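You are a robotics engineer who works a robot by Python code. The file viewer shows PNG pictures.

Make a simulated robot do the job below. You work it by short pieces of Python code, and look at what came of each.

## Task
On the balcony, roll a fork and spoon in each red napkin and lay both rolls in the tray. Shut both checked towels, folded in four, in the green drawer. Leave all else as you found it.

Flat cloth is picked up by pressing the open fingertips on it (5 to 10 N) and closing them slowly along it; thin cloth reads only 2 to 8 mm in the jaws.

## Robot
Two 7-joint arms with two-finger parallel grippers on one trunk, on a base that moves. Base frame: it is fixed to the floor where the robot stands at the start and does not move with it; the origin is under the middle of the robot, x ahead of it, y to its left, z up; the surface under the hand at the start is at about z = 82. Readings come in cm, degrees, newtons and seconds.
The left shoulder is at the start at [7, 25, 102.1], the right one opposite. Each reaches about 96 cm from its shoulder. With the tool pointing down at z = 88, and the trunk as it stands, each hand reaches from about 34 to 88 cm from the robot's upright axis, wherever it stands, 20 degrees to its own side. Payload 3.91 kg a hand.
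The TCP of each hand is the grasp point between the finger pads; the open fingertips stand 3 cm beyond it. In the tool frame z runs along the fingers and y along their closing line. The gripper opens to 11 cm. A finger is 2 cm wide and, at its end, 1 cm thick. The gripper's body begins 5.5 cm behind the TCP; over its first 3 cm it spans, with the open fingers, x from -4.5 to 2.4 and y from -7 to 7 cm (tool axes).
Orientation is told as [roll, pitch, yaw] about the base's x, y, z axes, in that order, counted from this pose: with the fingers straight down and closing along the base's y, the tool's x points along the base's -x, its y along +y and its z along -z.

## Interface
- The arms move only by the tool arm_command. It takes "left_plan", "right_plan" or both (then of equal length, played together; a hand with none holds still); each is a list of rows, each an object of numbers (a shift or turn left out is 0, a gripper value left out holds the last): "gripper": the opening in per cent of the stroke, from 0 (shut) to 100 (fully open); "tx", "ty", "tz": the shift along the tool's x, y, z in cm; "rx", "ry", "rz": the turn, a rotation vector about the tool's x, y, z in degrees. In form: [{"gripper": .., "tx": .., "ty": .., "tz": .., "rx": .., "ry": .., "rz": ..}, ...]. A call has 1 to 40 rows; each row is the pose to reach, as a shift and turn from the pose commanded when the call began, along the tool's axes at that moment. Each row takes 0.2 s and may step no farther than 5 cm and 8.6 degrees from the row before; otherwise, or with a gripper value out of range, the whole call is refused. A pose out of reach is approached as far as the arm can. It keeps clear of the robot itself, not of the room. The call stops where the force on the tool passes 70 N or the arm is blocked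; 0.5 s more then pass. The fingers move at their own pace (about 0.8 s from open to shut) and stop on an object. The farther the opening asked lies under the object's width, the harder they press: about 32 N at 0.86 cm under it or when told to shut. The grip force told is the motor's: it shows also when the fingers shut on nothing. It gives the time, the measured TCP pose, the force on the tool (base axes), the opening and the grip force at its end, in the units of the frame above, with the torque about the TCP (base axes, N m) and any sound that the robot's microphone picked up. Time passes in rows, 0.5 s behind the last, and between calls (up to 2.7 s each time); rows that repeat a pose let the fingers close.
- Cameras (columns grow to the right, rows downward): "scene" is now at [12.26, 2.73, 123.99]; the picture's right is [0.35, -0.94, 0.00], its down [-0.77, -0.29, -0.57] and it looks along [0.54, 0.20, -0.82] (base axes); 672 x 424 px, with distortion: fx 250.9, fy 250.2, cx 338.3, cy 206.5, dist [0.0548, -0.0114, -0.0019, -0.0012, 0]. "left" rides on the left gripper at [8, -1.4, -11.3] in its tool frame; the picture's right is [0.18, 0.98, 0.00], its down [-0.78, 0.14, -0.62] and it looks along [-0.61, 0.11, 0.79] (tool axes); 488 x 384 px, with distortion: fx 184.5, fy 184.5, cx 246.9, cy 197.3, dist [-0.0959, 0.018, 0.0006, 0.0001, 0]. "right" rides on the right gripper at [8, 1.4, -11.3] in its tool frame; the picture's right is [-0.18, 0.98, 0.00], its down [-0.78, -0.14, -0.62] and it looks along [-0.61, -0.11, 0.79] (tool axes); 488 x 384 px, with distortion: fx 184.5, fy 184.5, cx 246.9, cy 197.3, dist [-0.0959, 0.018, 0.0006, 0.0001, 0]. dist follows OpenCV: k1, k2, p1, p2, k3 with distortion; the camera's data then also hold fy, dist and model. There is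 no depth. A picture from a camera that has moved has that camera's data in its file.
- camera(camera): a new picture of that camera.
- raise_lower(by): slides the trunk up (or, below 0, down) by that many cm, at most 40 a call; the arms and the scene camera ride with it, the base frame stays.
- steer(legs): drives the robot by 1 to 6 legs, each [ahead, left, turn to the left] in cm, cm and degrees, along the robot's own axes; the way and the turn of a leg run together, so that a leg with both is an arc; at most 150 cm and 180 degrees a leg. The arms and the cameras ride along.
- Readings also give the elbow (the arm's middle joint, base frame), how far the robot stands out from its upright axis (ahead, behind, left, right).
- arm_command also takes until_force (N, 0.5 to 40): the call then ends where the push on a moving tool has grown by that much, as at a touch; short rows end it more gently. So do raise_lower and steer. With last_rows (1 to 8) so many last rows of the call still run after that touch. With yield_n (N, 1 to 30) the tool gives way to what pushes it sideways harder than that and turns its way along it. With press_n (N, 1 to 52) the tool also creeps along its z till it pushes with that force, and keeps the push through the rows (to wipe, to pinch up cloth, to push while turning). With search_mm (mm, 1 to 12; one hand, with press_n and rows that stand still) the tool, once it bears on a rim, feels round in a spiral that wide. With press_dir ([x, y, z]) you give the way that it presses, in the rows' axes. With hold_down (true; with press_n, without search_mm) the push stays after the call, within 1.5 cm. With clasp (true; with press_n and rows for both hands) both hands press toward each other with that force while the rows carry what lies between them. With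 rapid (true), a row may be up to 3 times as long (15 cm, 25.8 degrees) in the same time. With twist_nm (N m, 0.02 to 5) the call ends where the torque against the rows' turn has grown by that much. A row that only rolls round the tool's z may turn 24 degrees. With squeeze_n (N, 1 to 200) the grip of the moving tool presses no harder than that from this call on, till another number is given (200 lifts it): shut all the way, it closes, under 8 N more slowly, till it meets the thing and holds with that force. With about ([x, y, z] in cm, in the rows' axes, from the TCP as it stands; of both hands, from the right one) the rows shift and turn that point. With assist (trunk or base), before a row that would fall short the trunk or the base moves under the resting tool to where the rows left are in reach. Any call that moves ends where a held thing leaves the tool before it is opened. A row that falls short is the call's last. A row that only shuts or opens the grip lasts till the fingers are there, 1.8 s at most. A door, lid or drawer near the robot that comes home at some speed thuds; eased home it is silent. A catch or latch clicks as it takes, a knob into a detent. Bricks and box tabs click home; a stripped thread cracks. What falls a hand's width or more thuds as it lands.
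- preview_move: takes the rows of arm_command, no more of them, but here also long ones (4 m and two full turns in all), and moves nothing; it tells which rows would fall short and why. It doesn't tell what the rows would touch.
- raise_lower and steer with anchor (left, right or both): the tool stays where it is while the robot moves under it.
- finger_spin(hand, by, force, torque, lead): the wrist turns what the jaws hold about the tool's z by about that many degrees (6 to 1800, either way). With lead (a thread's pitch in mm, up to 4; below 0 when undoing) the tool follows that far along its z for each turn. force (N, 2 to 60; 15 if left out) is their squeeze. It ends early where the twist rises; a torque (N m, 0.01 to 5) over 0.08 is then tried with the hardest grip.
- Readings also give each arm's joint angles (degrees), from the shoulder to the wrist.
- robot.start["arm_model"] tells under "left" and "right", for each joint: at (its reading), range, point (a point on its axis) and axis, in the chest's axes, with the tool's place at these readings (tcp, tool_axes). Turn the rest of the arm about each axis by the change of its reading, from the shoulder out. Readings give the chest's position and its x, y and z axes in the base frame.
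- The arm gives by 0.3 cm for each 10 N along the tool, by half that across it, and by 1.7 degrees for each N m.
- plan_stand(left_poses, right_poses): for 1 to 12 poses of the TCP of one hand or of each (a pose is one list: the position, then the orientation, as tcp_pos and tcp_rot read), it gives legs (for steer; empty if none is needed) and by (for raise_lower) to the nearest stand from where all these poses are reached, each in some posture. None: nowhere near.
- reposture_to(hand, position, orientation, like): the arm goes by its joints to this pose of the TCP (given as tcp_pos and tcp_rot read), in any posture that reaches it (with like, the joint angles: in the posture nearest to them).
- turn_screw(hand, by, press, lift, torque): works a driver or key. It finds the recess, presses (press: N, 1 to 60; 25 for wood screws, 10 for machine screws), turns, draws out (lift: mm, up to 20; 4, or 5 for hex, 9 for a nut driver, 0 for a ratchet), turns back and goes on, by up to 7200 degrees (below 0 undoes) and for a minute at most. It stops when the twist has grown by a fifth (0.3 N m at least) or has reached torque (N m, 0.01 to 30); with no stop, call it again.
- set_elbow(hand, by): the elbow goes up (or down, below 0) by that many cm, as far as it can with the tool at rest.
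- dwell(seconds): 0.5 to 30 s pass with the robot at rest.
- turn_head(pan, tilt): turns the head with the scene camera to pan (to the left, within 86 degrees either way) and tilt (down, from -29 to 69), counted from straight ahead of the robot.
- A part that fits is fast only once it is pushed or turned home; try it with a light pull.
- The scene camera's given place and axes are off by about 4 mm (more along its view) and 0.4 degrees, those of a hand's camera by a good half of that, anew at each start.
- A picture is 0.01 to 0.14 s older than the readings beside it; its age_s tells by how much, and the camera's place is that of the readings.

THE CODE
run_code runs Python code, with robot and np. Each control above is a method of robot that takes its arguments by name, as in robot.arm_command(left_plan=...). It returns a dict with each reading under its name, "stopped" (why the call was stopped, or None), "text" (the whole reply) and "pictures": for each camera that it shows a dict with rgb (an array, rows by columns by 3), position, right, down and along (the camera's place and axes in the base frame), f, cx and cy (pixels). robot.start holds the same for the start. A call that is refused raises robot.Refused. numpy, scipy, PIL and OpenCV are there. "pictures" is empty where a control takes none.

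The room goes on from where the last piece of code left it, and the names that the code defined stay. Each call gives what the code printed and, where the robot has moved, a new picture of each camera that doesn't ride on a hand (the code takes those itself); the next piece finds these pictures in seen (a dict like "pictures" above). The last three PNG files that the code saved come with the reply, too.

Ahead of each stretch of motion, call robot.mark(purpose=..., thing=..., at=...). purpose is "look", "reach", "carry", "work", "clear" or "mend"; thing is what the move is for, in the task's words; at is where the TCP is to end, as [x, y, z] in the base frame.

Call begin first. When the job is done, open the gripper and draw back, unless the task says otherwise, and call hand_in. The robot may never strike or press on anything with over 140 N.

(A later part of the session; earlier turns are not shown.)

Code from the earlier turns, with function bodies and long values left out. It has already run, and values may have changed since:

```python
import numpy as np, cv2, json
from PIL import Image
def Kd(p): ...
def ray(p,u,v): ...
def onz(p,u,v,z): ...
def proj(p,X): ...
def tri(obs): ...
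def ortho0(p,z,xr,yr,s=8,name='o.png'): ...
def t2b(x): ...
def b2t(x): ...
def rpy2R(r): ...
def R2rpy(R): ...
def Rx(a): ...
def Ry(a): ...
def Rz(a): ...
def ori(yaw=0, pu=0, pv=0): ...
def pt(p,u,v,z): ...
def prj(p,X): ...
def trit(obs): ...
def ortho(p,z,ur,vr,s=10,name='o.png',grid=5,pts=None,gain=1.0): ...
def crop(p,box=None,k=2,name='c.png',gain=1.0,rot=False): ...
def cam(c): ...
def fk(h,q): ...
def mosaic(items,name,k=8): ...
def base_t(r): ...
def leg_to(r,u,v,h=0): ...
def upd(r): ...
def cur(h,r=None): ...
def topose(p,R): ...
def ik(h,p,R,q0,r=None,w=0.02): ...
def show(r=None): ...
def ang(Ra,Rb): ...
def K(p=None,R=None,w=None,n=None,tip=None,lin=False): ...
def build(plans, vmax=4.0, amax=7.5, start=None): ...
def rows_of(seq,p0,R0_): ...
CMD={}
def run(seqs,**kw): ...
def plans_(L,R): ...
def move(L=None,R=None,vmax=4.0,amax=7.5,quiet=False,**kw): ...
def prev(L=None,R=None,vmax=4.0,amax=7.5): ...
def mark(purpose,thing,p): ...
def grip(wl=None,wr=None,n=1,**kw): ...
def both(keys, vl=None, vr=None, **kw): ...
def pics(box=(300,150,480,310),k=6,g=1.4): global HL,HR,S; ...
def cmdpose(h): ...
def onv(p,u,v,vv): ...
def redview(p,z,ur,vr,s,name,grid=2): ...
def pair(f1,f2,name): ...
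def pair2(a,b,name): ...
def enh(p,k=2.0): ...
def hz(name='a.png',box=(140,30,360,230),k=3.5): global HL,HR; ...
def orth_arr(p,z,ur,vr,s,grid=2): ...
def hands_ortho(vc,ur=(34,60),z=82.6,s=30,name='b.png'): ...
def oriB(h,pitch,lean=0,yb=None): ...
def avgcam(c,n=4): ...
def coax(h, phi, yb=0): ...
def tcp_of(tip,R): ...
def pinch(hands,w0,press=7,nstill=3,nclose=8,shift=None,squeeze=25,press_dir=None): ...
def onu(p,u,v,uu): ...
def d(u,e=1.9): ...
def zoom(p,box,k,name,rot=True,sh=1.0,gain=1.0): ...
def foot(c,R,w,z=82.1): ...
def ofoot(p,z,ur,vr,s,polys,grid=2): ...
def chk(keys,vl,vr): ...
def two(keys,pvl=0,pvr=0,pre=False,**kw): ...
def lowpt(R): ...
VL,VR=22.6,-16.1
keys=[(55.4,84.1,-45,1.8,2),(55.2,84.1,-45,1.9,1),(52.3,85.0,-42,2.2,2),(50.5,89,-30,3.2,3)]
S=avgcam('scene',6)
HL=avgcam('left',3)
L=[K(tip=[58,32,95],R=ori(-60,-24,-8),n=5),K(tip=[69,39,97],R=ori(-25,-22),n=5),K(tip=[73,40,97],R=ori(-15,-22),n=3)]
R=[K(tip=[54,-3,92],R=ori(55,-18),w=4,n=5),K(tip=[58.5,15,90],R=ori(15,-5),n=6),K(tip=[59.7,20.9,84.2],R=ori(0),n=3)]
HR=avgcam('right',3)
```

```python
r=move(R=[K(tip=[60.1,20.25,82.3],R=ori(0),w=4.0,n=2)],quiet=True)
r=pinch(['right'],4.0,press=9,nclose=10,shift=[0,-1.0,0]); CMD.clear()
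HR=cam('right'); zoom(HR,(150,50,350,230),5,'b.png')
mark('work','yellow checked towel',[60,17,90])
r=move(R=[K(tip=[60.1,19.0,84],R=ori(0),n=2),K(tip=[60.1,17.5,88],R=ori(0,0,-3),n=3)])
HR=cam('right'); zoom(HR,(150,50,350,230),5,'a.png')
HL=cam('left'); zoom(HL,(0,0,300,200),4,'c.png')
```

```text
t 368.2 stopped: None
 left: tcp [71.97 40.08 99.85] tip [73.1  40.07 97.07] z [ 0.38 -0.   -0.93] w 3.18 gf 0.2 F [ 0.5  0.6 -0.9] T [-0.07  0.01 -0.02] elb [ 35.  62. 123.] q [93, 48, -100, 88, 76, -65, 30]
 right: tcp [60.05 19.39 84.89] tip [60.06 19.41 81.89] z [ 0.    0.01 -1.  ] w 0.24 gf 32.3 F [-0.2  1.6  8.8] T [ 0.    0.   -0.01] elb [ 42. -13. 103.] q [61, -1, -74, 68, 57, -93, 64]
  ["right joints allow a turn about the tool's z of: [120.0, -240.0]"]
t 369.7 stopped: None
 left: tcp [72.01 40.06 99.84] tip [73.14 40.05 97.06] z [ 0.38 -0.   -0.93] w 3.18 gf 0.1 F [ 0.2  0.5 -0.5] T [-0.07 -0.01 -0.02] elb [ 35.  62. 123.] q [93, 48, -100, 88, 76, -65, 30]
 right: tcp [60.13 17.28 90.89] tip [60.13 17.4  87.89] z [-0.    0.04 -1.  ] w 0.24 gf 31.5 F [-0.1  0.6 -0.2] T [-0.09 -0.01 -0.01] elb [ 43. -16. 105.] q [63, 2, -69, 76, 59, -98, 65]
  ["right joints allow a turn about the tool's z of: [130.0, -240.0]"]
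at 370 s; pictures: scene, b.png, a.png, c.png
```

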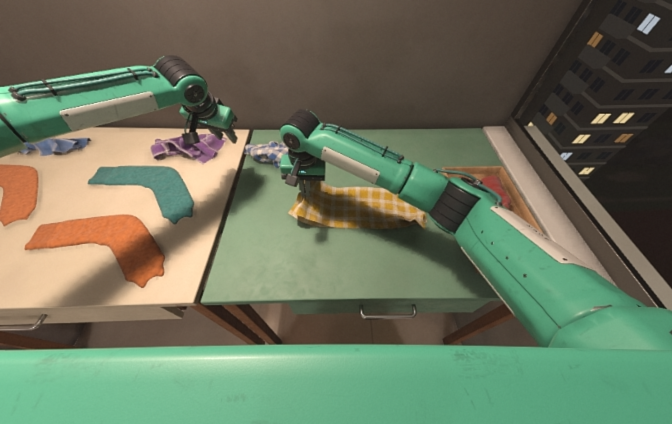

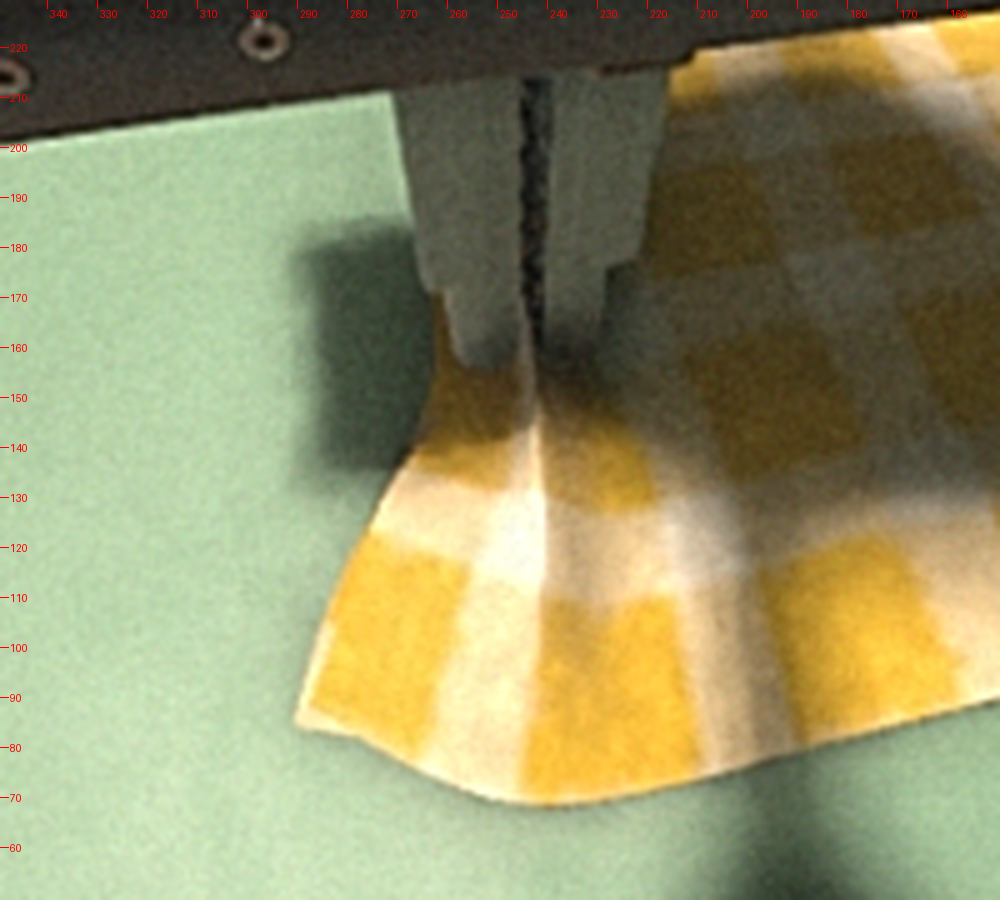

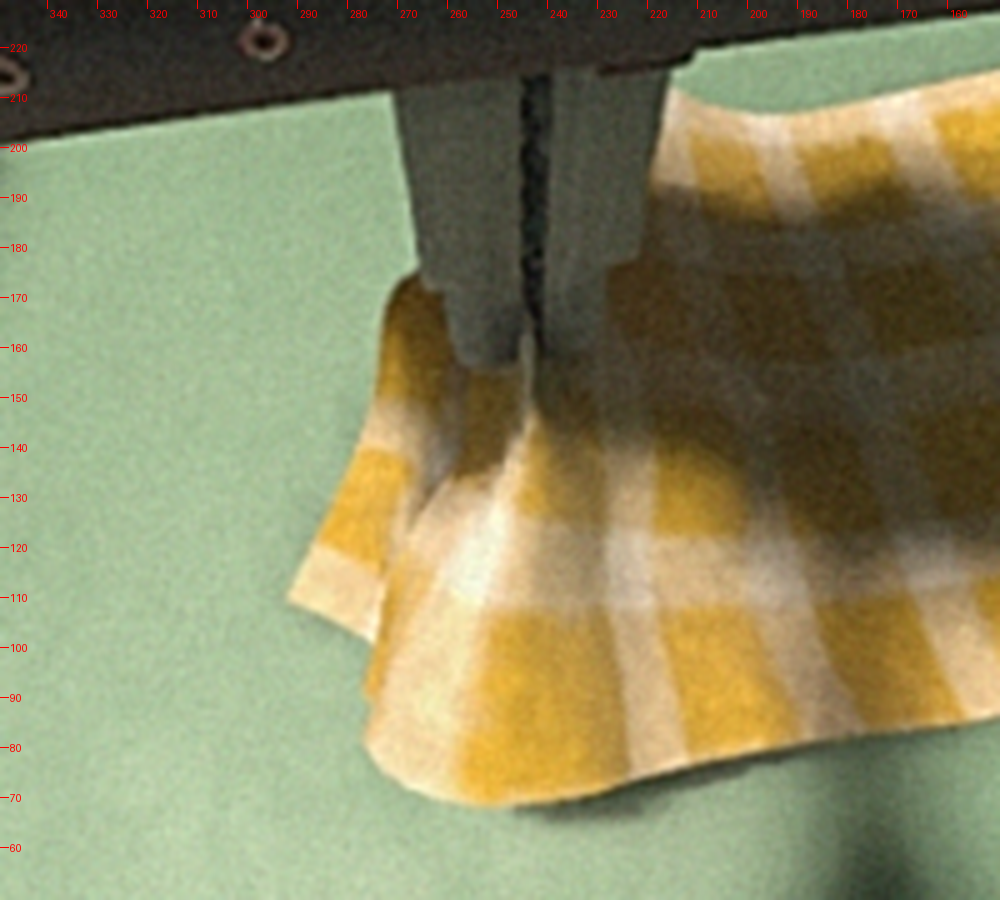

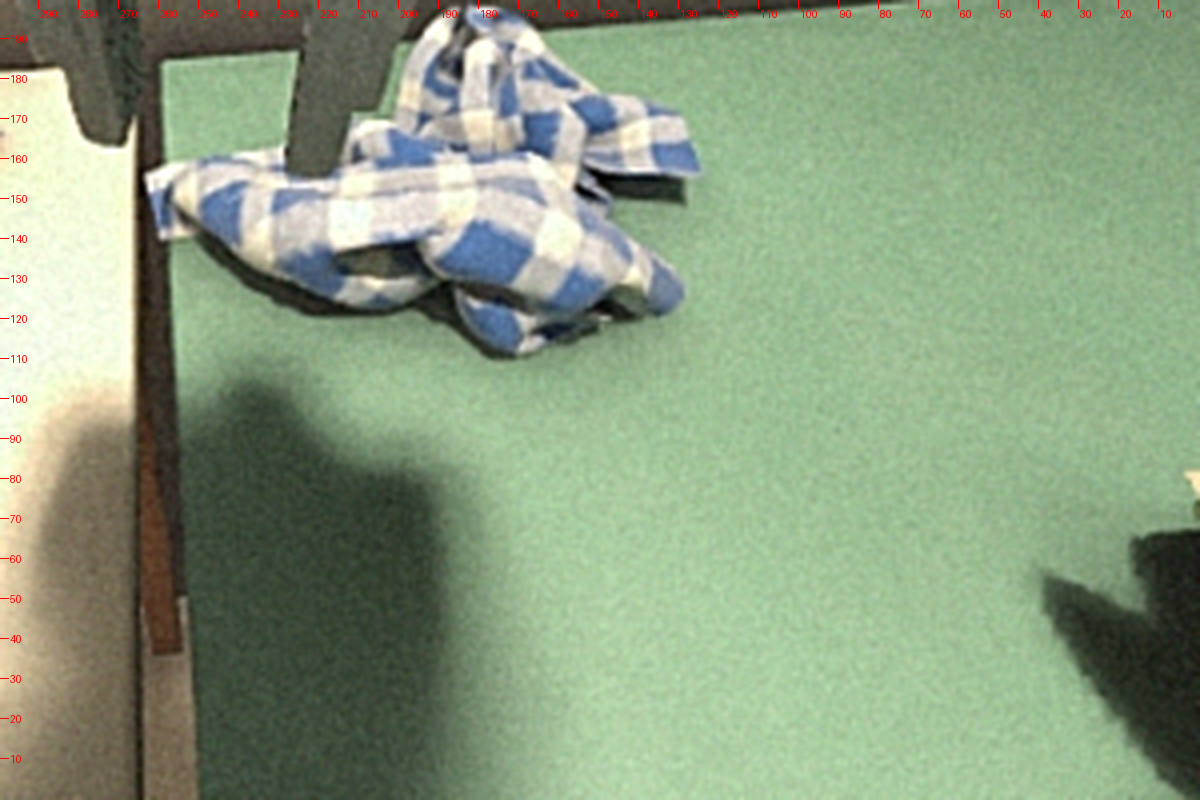

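```python
S=avgcam('scene',8); zoom(S,(275,175,355,240),14,'c.png',rot=False,gain=1.4)
HR=avgcam('right',4)
print(*trit([(HR,292,110),(S,289.5,213)]))
print([pt(HR,292,110,z).round(1) for z in (82,84,86)],[pt(HR,272,172,z).round(1) for z in (82,84,86)])
```

```text
[56.65 22.74 84.59] [0.38, 0.38]
[array([57.3, 22.9, 82. ]), array([56.8, 22.5, 84. ]), array([56.3, 22. , 86. ])] [array([64.3, 20.1, 82. ]), array([63.1, 19.9, 84. ]), array([61.9, 19.7, 86. ])]
at 370 s; pictures: c.png
```

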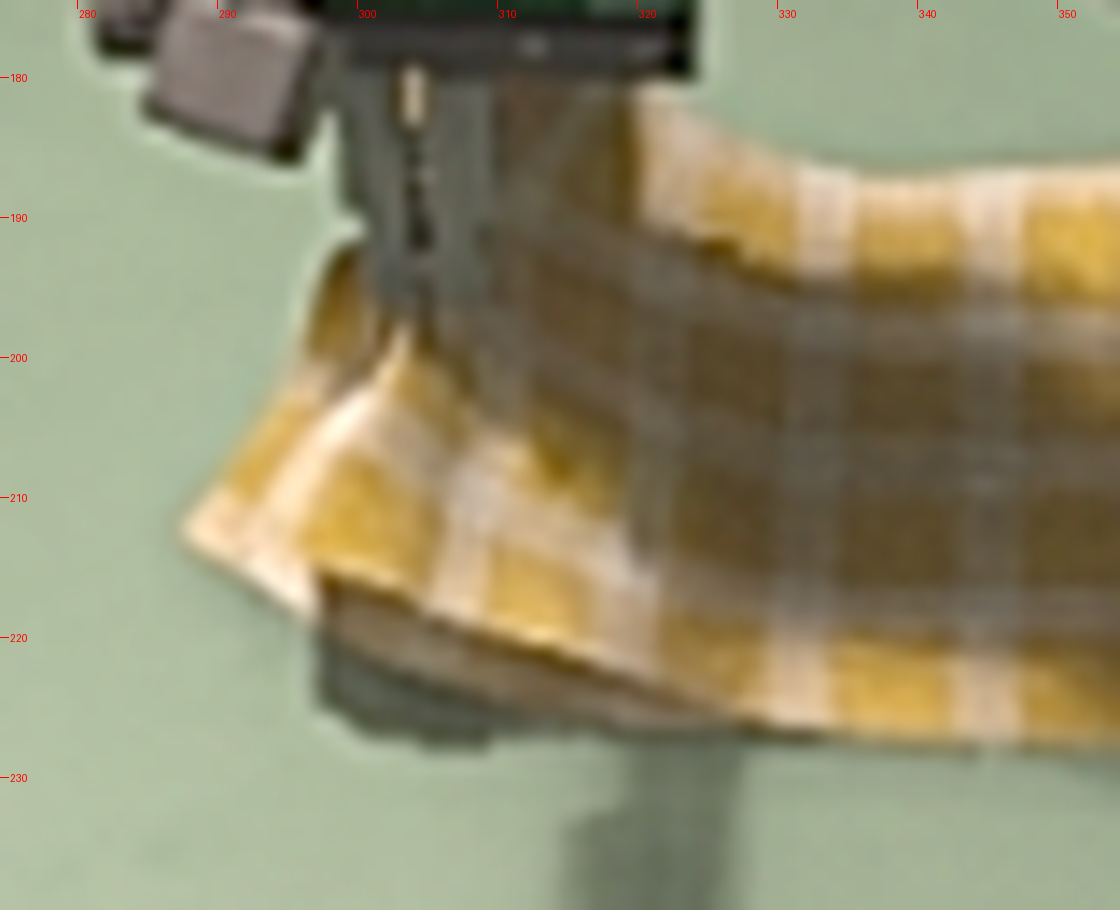

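```python
r=move(R=[K(tip=[60.1,13.5,94.5],R=ori(0,0,-6),n=4)])
S=avgcam('scene',6); zoom(S,(275,150,375,240),11,'c.png',rot=False,gain=1.4)
HR=avgcam('right',3); zoom(HR,(150,50,350,230),5,'a.png',gain=1.3)
```

```text
t 371.0 stopped: None
 left: tcp [72.01 40.06 99.84] tip [73.14 40.05 97.06] z [ 0.38 -0.   -0.93] w 3.18 gf 0.0 F [ 0.1  0.5 -0.7] T [-0.06 -0.04 -0.03] elb [ 35.  62. 123.] q [93, 48, -100, 88, 76, -65, 30]
 right: tcp [60.08 13.12 97.44] tip [60.08 13.44 94.46] z [ 0.    0.11 -0.99] w 0.24 gf 32.5 F [ 0.1  0.4 -0.2] T [-0.08  0.01  0.  ] elb [ 43. -21. 106.] q [66, 9, -64, 85, 65, -102, 66]
  ["right joints allow a turn about the tool's z of: [110.0, -240.0]"]
at 373 s; pictures: scene, c.png, a.png
```

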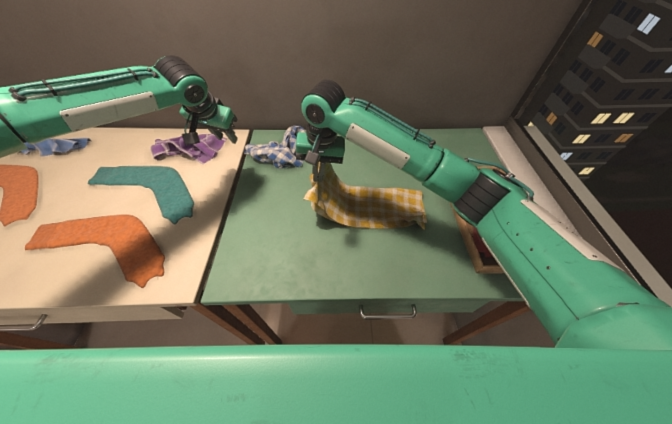

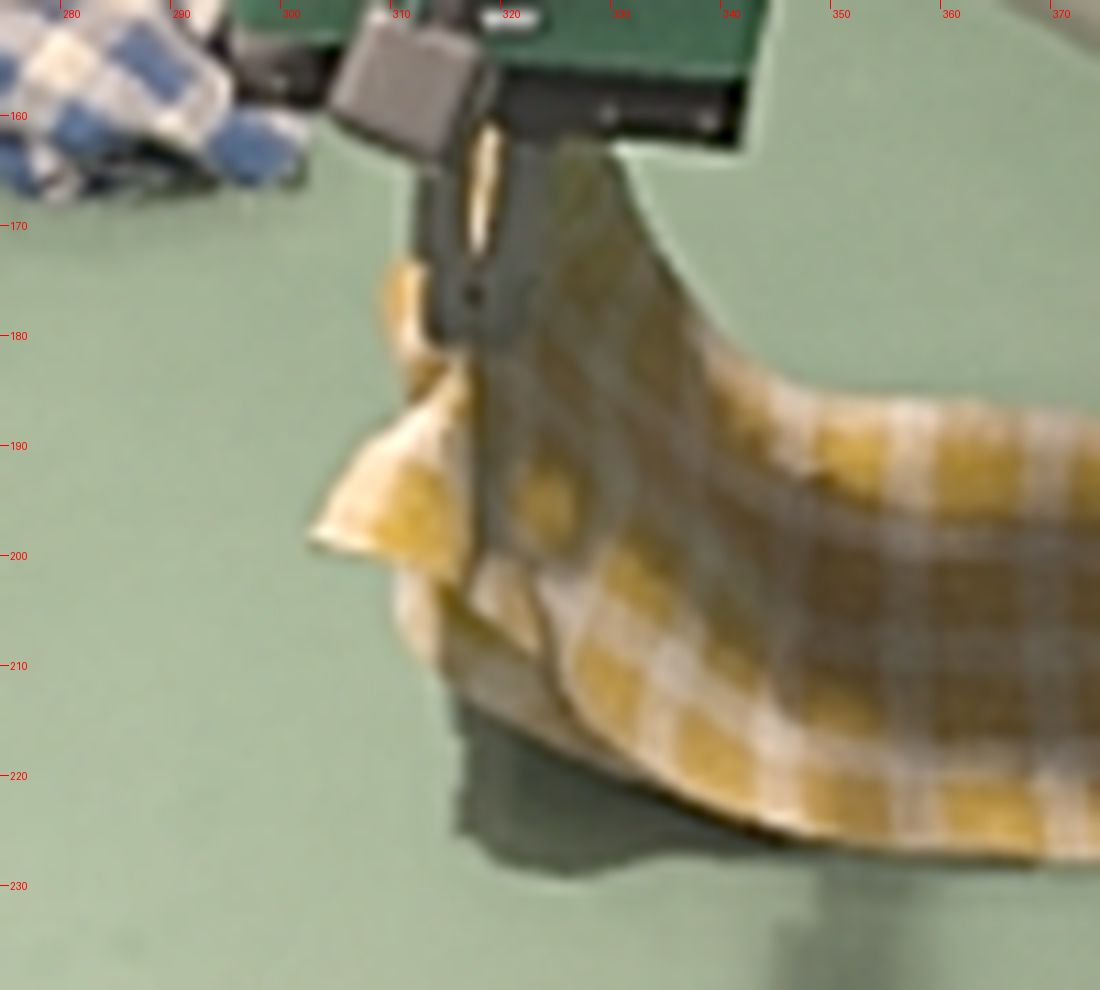

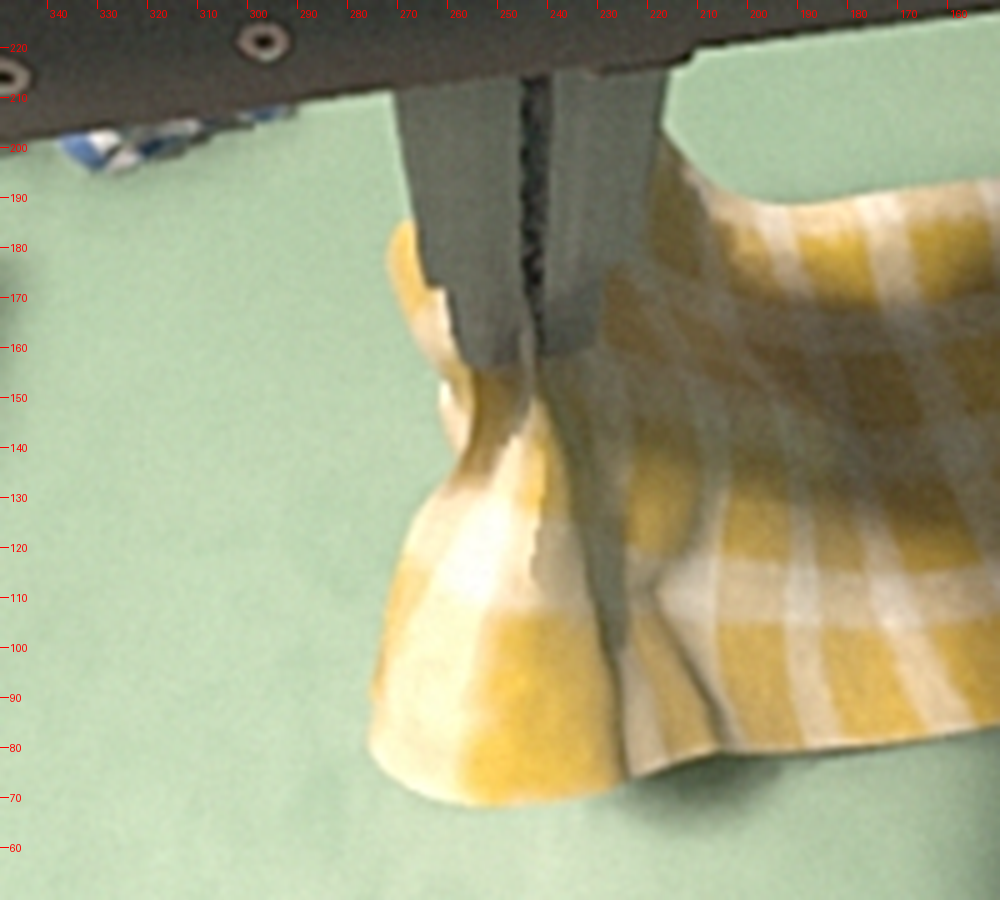

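```python
mark('work','yellow checked towel',[60,-16,86.5])
r=move(R=[K(tip=[60.1,7,97.3],R=ori(0,0,-10),n=3),K(tip=[60.1,0,97.3],R=ori(0,0,-16),n=3),K(tip=[60.1,-6.5,94.5],R=ori(0,0,-22),n=3)])
S=avgcam('scene',6); zoom(S,(320,140,450,245),9,'c.png',rot=False,gain=1.4)
HR=avgcam('right',3); zoom(HR,(130,30,400,230),4,'a.png',gain=1.3)
```

```text
t 375.1 stopped: None
 left: tcp [72.02 40.04 99.83] tip [73.15 40.04 97.05] z [ 0.38 -0.   -0.93] w 3.18 gf 0.0 F [ 0.3  0.4 -0.8] T [-0.05 -0.01 -0.02] elb [ 35.  62. 123.] q [93, 48, -100, 88, 76, -65, 30]
 right: tcp [60.14 -7.66 97.2 ] tip [60.14 -6.52 94.42] z [-0.    0.38 -0.93] w 0.24 gf 31.6 F [ 0.1  0.2 -0.1] T [-0.05  0.    0.  ] elb [ 34. -39. 104.] q [54, 37, -48, 98, 78, -93, 49]
  ["right joints allow a turn about the tool's z of: [130.0, -220.0]"]
at 375 s; pictures: scene, c.png, a.png
```

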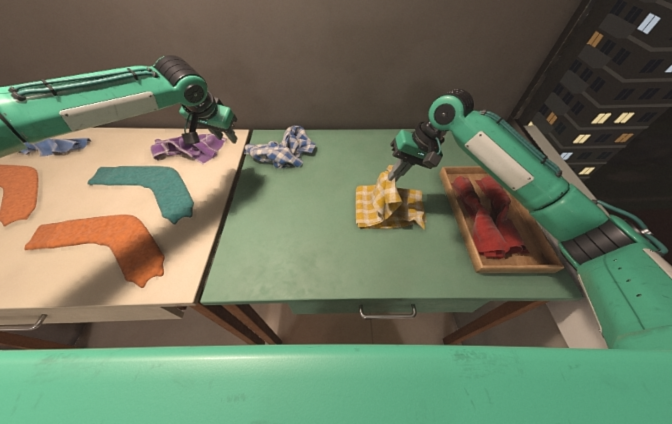

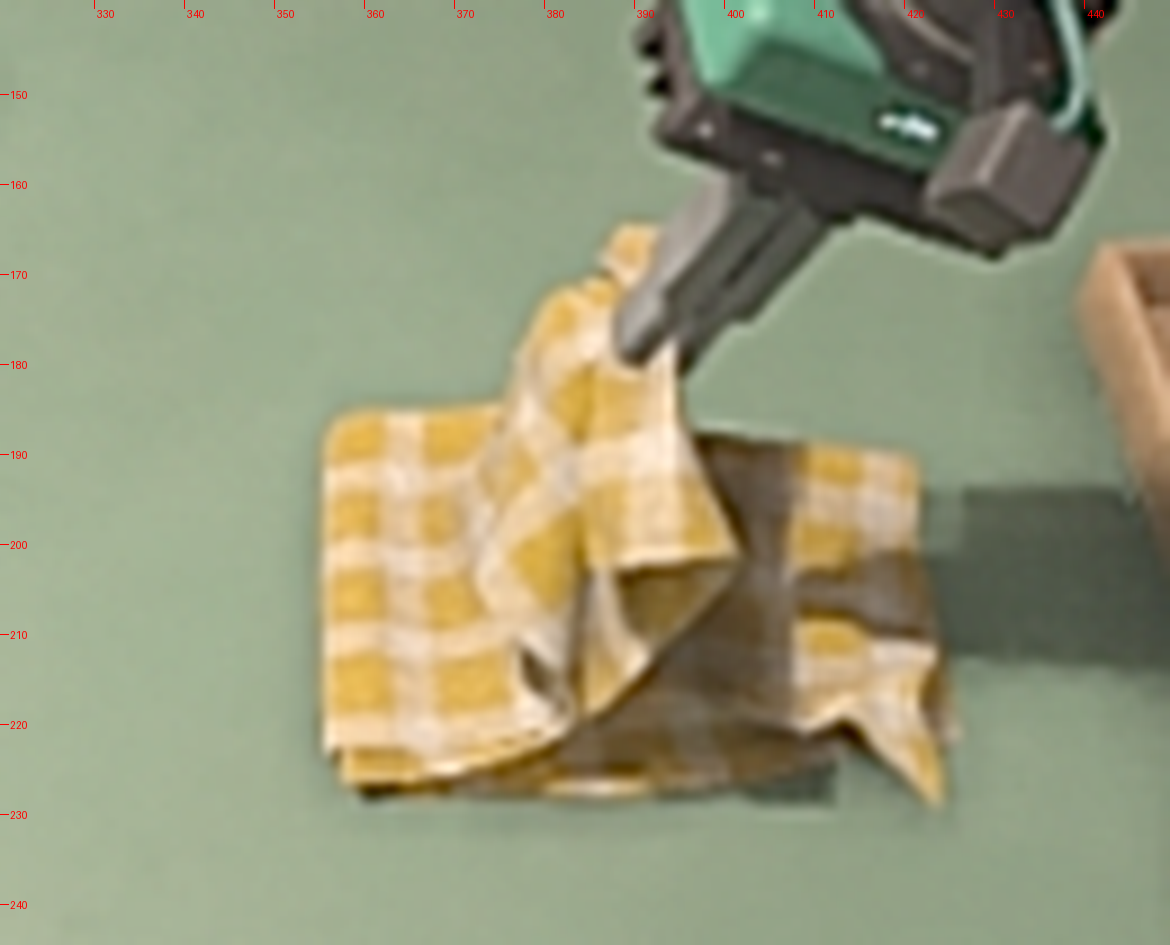

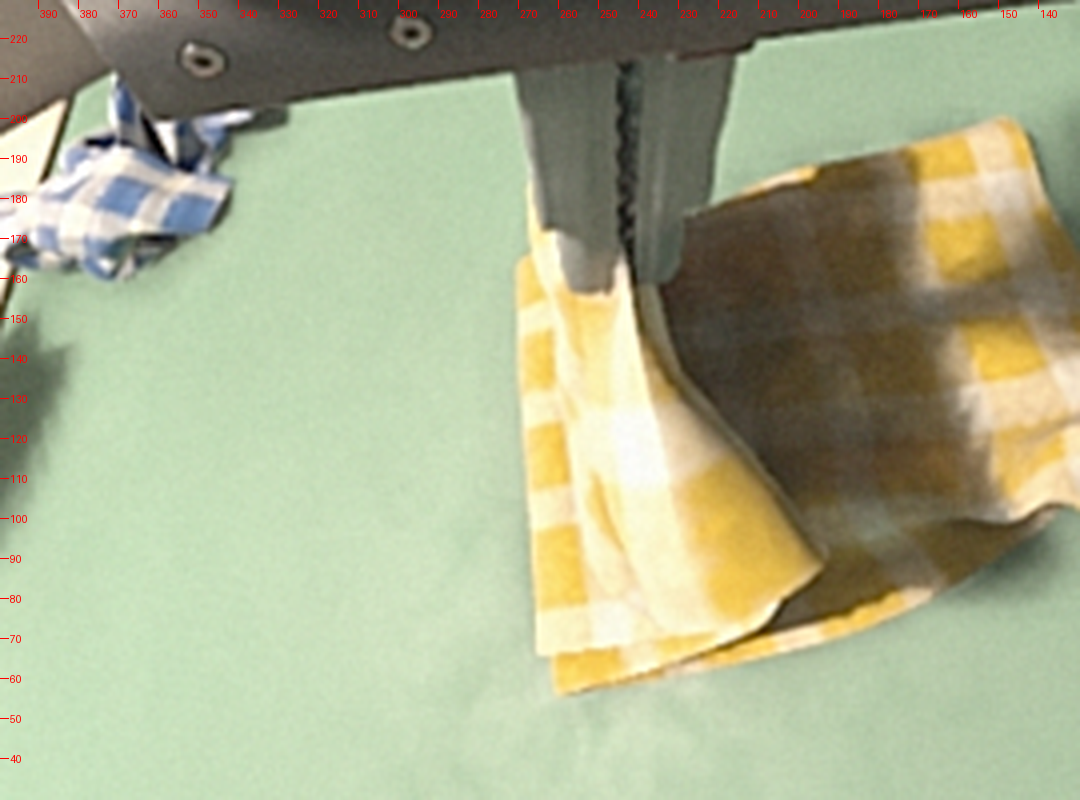

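```python
r=move(R=[K(tip=[60.0,-11.5,90.3],R=ori(0,0,-26),n=3),K(tip=[59.9,-14.5,86.3],R=ori(0,0,-29),n=2),K(tip=[59.9,-15.3,84.0],R=ori(0,0,-30),n=2)])
S=avgcam('scene',6); zoom(S,(335,165,450,245),10,'c.png',rot=False,gain=1.4)
HR=avgcam('right',3); zoom(HR,(150,30,420,230),4,'a.png',gain=1.3)
```

```text
t 377.4 stopped: None
 left: tcp [72.03 39.96 99.85] tip [73.16 39.96 97.07] z [ 0.38 -0.   -0.93] w 3.18 gf 0.0 F [ 0.4  0.7 -0.7] T [-0.09  0.   -0.03] elb [ 35.  62. 123.] q [93, 48, -100, 88, 76, -65, 30]
 right: tcp [ 59.84 -16.79  86.54] tip [ 59.85 -15.3   83.94] z [ 0.    0.5  -0.87] w 0.24 gf 32.5 F [-0.2  0.4  0.1] T [-0.08 -0.03 -0.01] elb [ 27. -43. 101.] q [40, 45, -44, 91, 83, -80, 29]
  ["right joints allow a turn about the tool's z of: [140.0, -200.0]"]
at 377 s; pictures: scene, c.png, a.png
```

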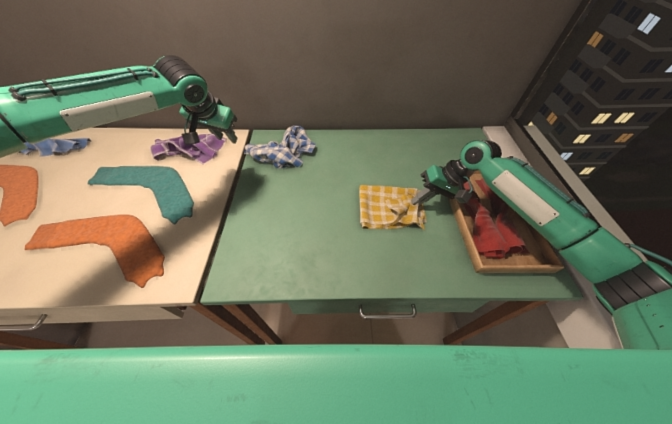

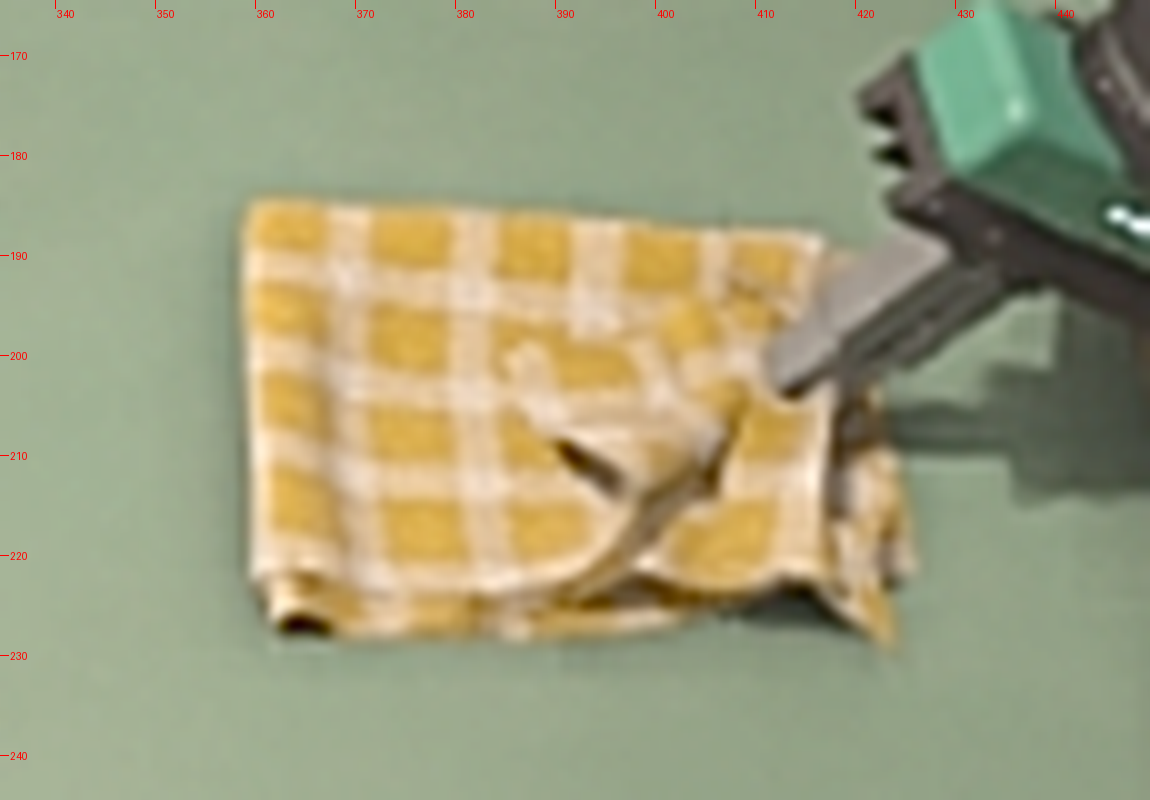

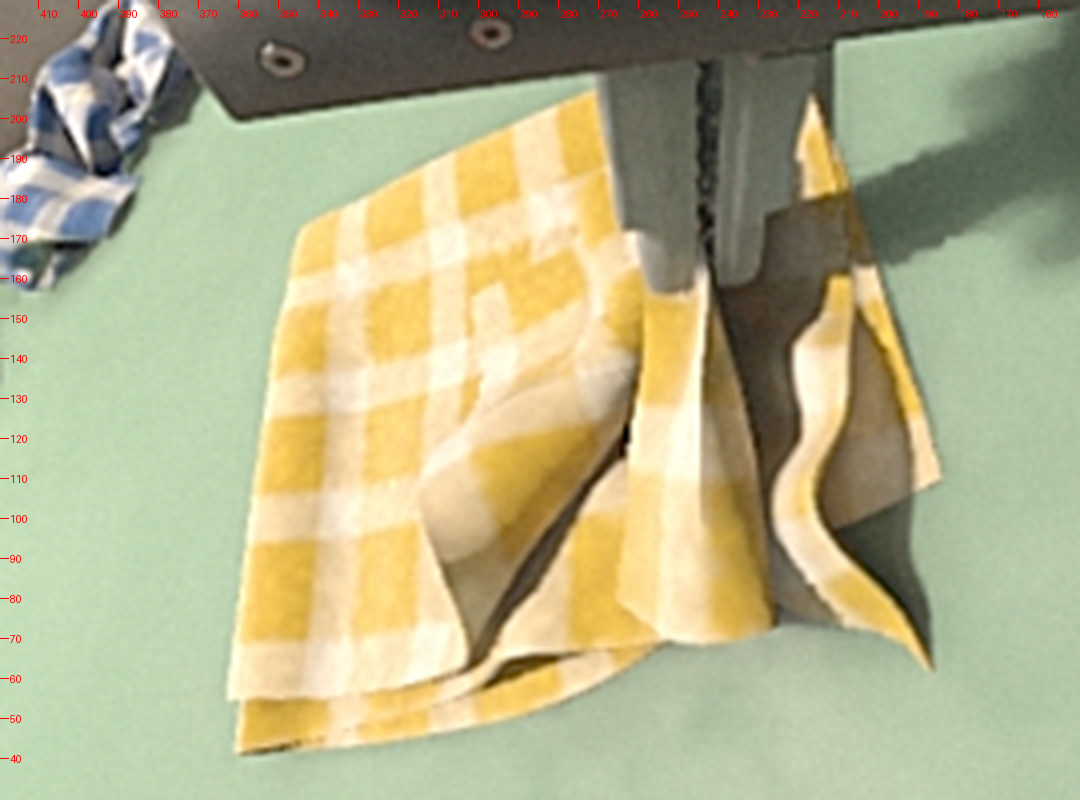

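```python
mark('clear','yellow checked towel',[59,-19,92])
r=move(R=[K(tip=[59.8,-15.5,83.7],R=ori(0,0,-28),w=2.2,n=2),K(tip=[59.6,-16.2,83.4],R=ori(0,0,-24),w=2.3,n=1),K(tip=[59.2,-20.3,83.3],R=ori(0,0,-16),n=3),K(tip=[59,-20,86.5],R=ori(0,0,-10),n=2),K(tip=[59,-14,91],R=ori(0,0,-3),n=2)],squeeze_n=200)
S=avgcam('scene',6); zoom(S,(335,165,450,245),10,'c.png',rot=False,gain=1.4)
HR=avgcam('right',4); zoom(HR,(150,30,420,230),4,'a.png',gain=1.2)
```

```text
t 380.6 stopped: None
 left: tcp [72.02 39.98 99.85] tip [73.15 39.98 97.07] z [ 0.38 -0.   -0.93] w 3.18 gf 0.1 F [ 0.3  0.5 -0.9] T [-0.06 -0.02 -0.01] elb [ 35.  62. 123.] q [93, 48, -100, 88, 76, -65, 30]
 right: tcp [ 59.08 -14.13  93.94] tip [ 59.07 -13.96  90.94] z [-0.    0.06 -1.  ] w 2.24 gf 0.1 F [0.  0.3 0. ] T [-0.03  0.    0.  ] elb [ 33. -41. 105.] q [54, 40, -54, 100, 67, -102, 48]
  ["right joints allow a turn about the tool's z of: [130.0, -220.0]"]
at 381 s; pictures: scene, c.png, a.png
```

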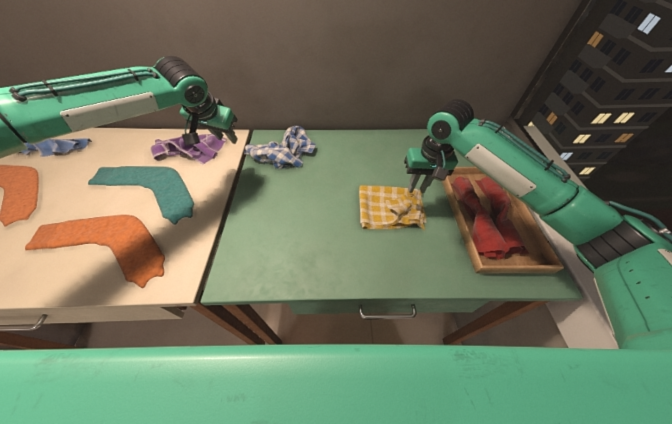

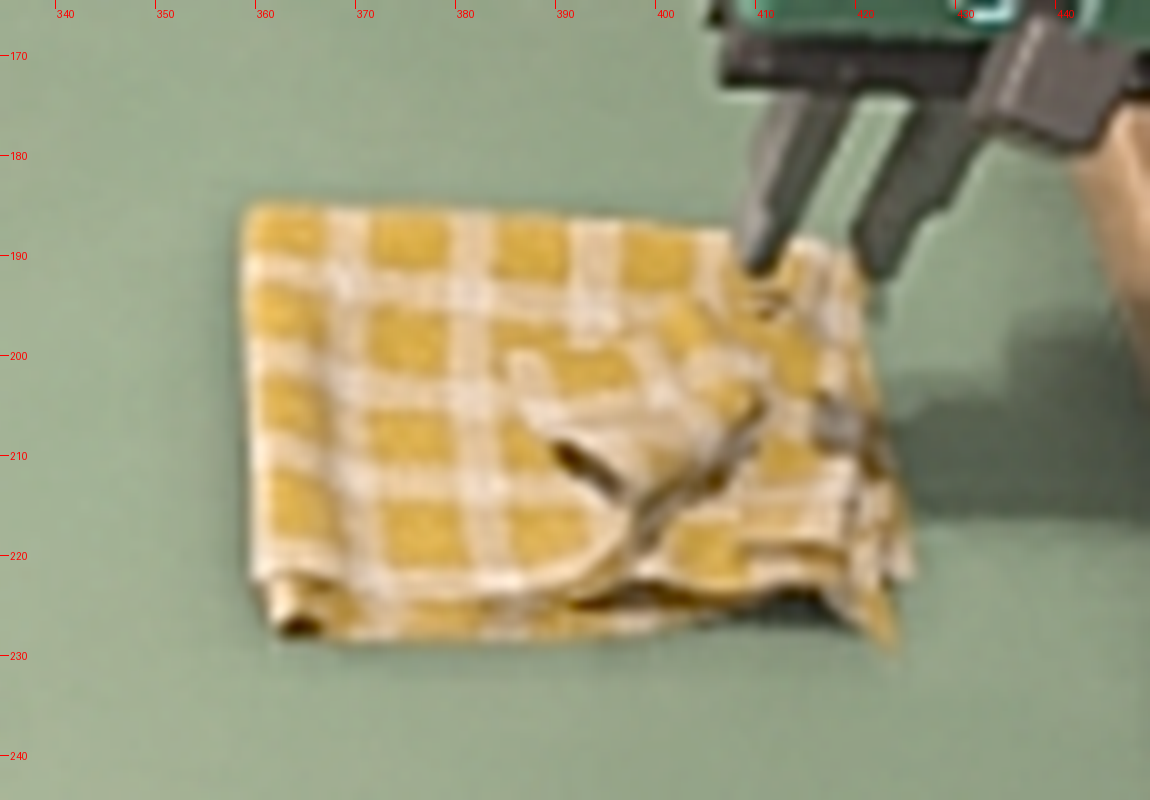

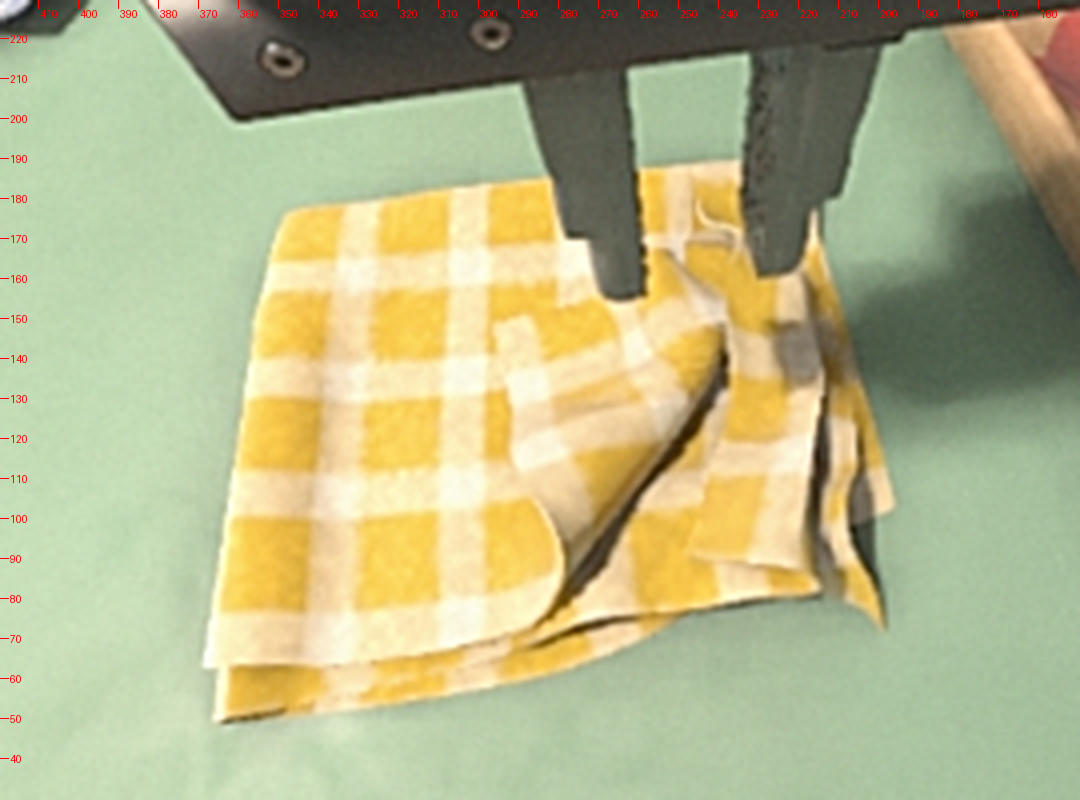

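```python
HR=avgcam('right',8); S=avgcam('scene',8)
zoom(enh(HR,1.8),(185,55,315,195),8,'a.png'); zoom(enh(S,1.8),(378,182,432,236),20,'c.png',rot=False)
for n,o in {'dogear corner':[(HR,296,149),(S,386,199)],'hem corner':[(HR,247,91),(S,408.5,218.3)],'hem fold near':[(HR,219,87),(S,418.5,219.5)],'cone tip':[(HR,198,73),(S,423.5,229.5)],'base corner':[(HR,196,103),(S,425.5,222)],'loop near':[(HR,278.5,88),(S,397,216)],'loop far':[(HR,238,150),(S,410.5,203)],'spine near':[(HR,368,63),(S,360,222)],'spine far':[(HR,348,177),(S,360,185)]}.items(): print(n,*trit(o))
ortho(enh(HR,1.4),82.8,(48,72),(-24,6),36,'b.png',grid=2)
```

```text
dogear corner [62.69 -6.87 82.66] [0.86, 0.86]
hem corner [ 53.99 -12.08  85.11] [0.68, 0.68]
hem fold near [ 52.96 -14.51  86.19] [0.69, 0.69]
cone tip [ 51.44 -16.4   83.49] [0.76, 0.76]
base corner [ 54.13 -17.55  83.37] [0.73, 0.73]
loop near [54.43 -8.9  85.29] [0.86, 0.86]
loop far [ 60.75 -14.28  83.44] [0.8, 0.8]
spine near [53.88  1.73 82.68] [0.94, 0.94]
spine far [69.15  1.25 82.21] [0.75, 0.75]
at 381 s; pictures: a.png, c.png, b.png
```

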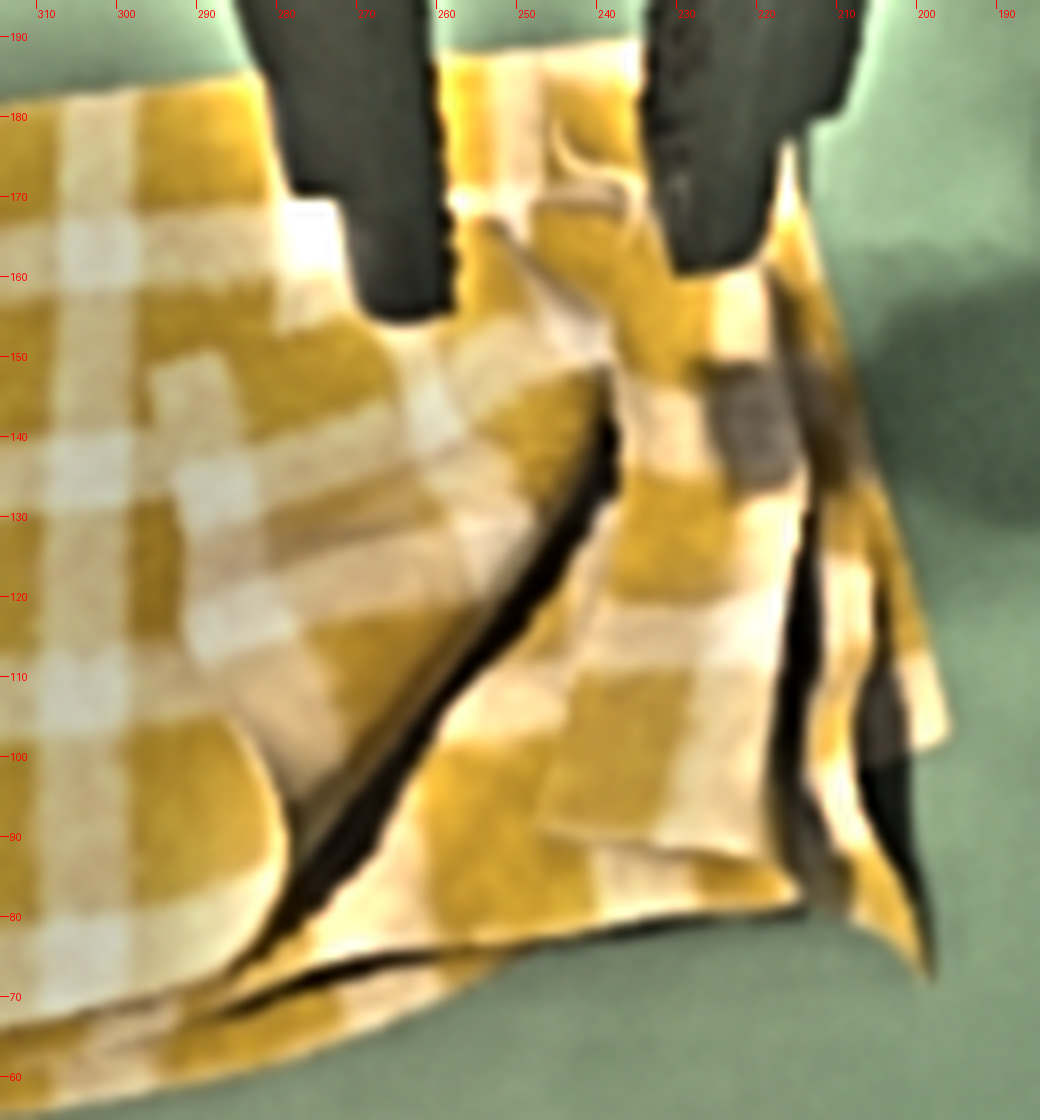

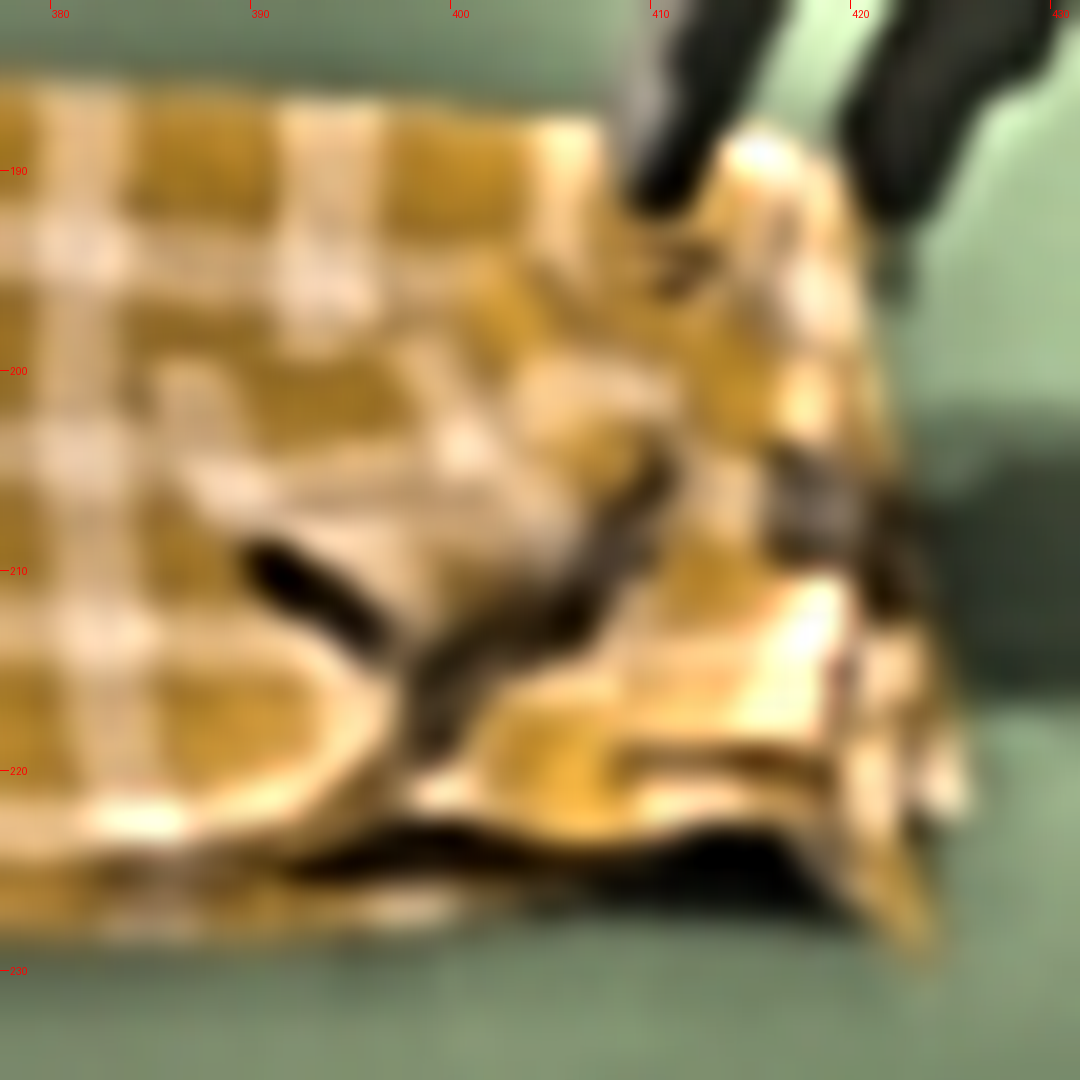

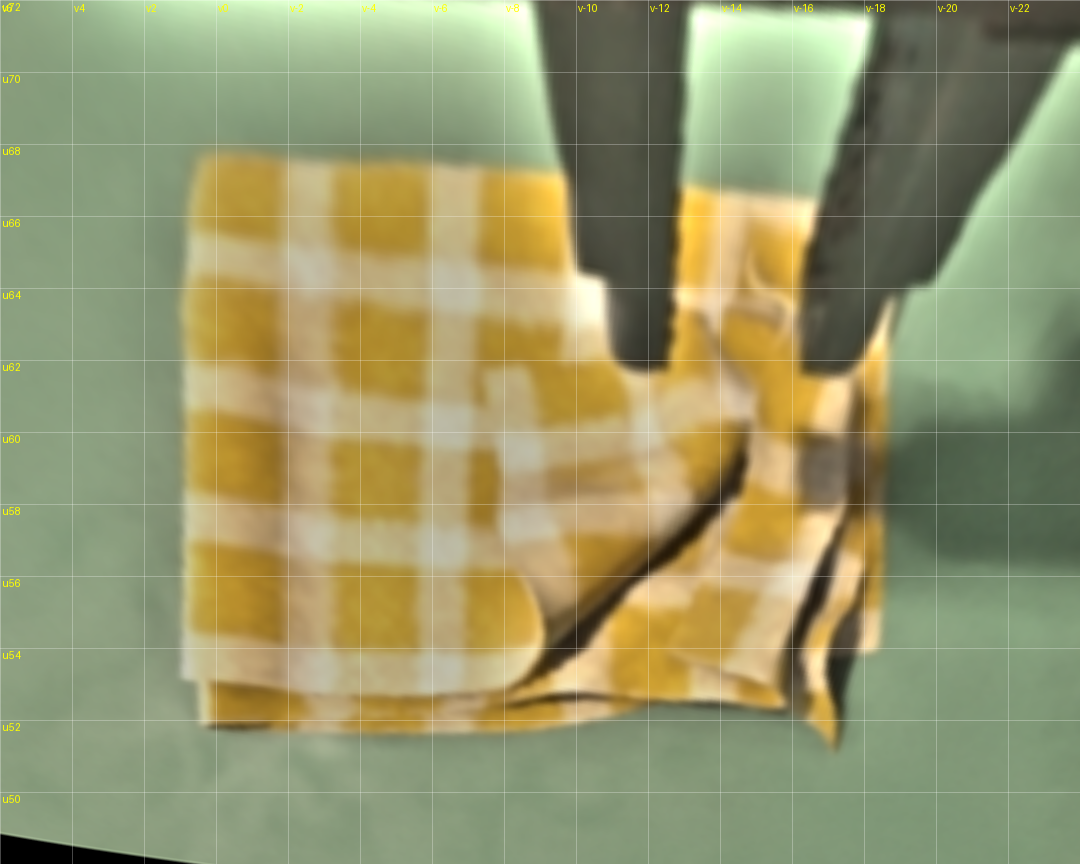

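```python
mark('mend','yellow checked towel',[54,-20,87])
Rs=ori(-15,0,14)
r=move(R=[K(tip=[54.4,-10.9,86],R=Rs,w=0.0,n=3),K(tip=[54.3,-10.9,82.8],n=2),K(tip=[54.4,-12.4,83.0],n=2),K(tip=[54.2,-13.8,84.2],n=2),K(tip=[54,-15.8,85.0],n=2),K(tip=[53.8,-18.3,84.4],R=ori(-15,0,8),n=2),K(tip=[53.6,-20.5,83.4],R=ori(-15,0,4),n=2),K(tip=[55,-19,88],R=ori(-10,0,0),n=2),K(tip=[58,-12,91],R=ori(-10,0,0),n=2)],squeeze_n=10)
HR=avgcam('right',5); S=avgcam('scene',5)
zoom(enh(HR,1.5),(170,45,330,205),6,'a.png'); zoom(enh(S,1.5),(350,178,436,238),13,'c.png',rot=False)
```

```text
t 385.5 stopped: None
 left: tcp [71.99 39.93 99.89] tip [73.13 39.93 97.11] z [ 0.38 -0.   -0.93] w 3.18 gf 0.2 F [ 0.3  0.6 -0.6] T [-0.08  0.   -0.02] elb [ 35.  62. 123.] q [93, 48, -100, 88, 76, -65, 30]
 right: tcp [ 57.99 -12.    94.11] tip [ 58.   -12.01  91.11] z [ 0. -0. -1.] w 0.0 gf 14.0 F [ 0.1  0.4 -0.1] T [-0.06  0.01  0.  ] elb [ 35. -41. 110.] q [65, 41, -70, 102, 72, -96, 66]
  ["right joints allow a turn about the tool's z of: [110.0, -240.0]"]
at 385 s; pictures: scene, a.png, c.png
```

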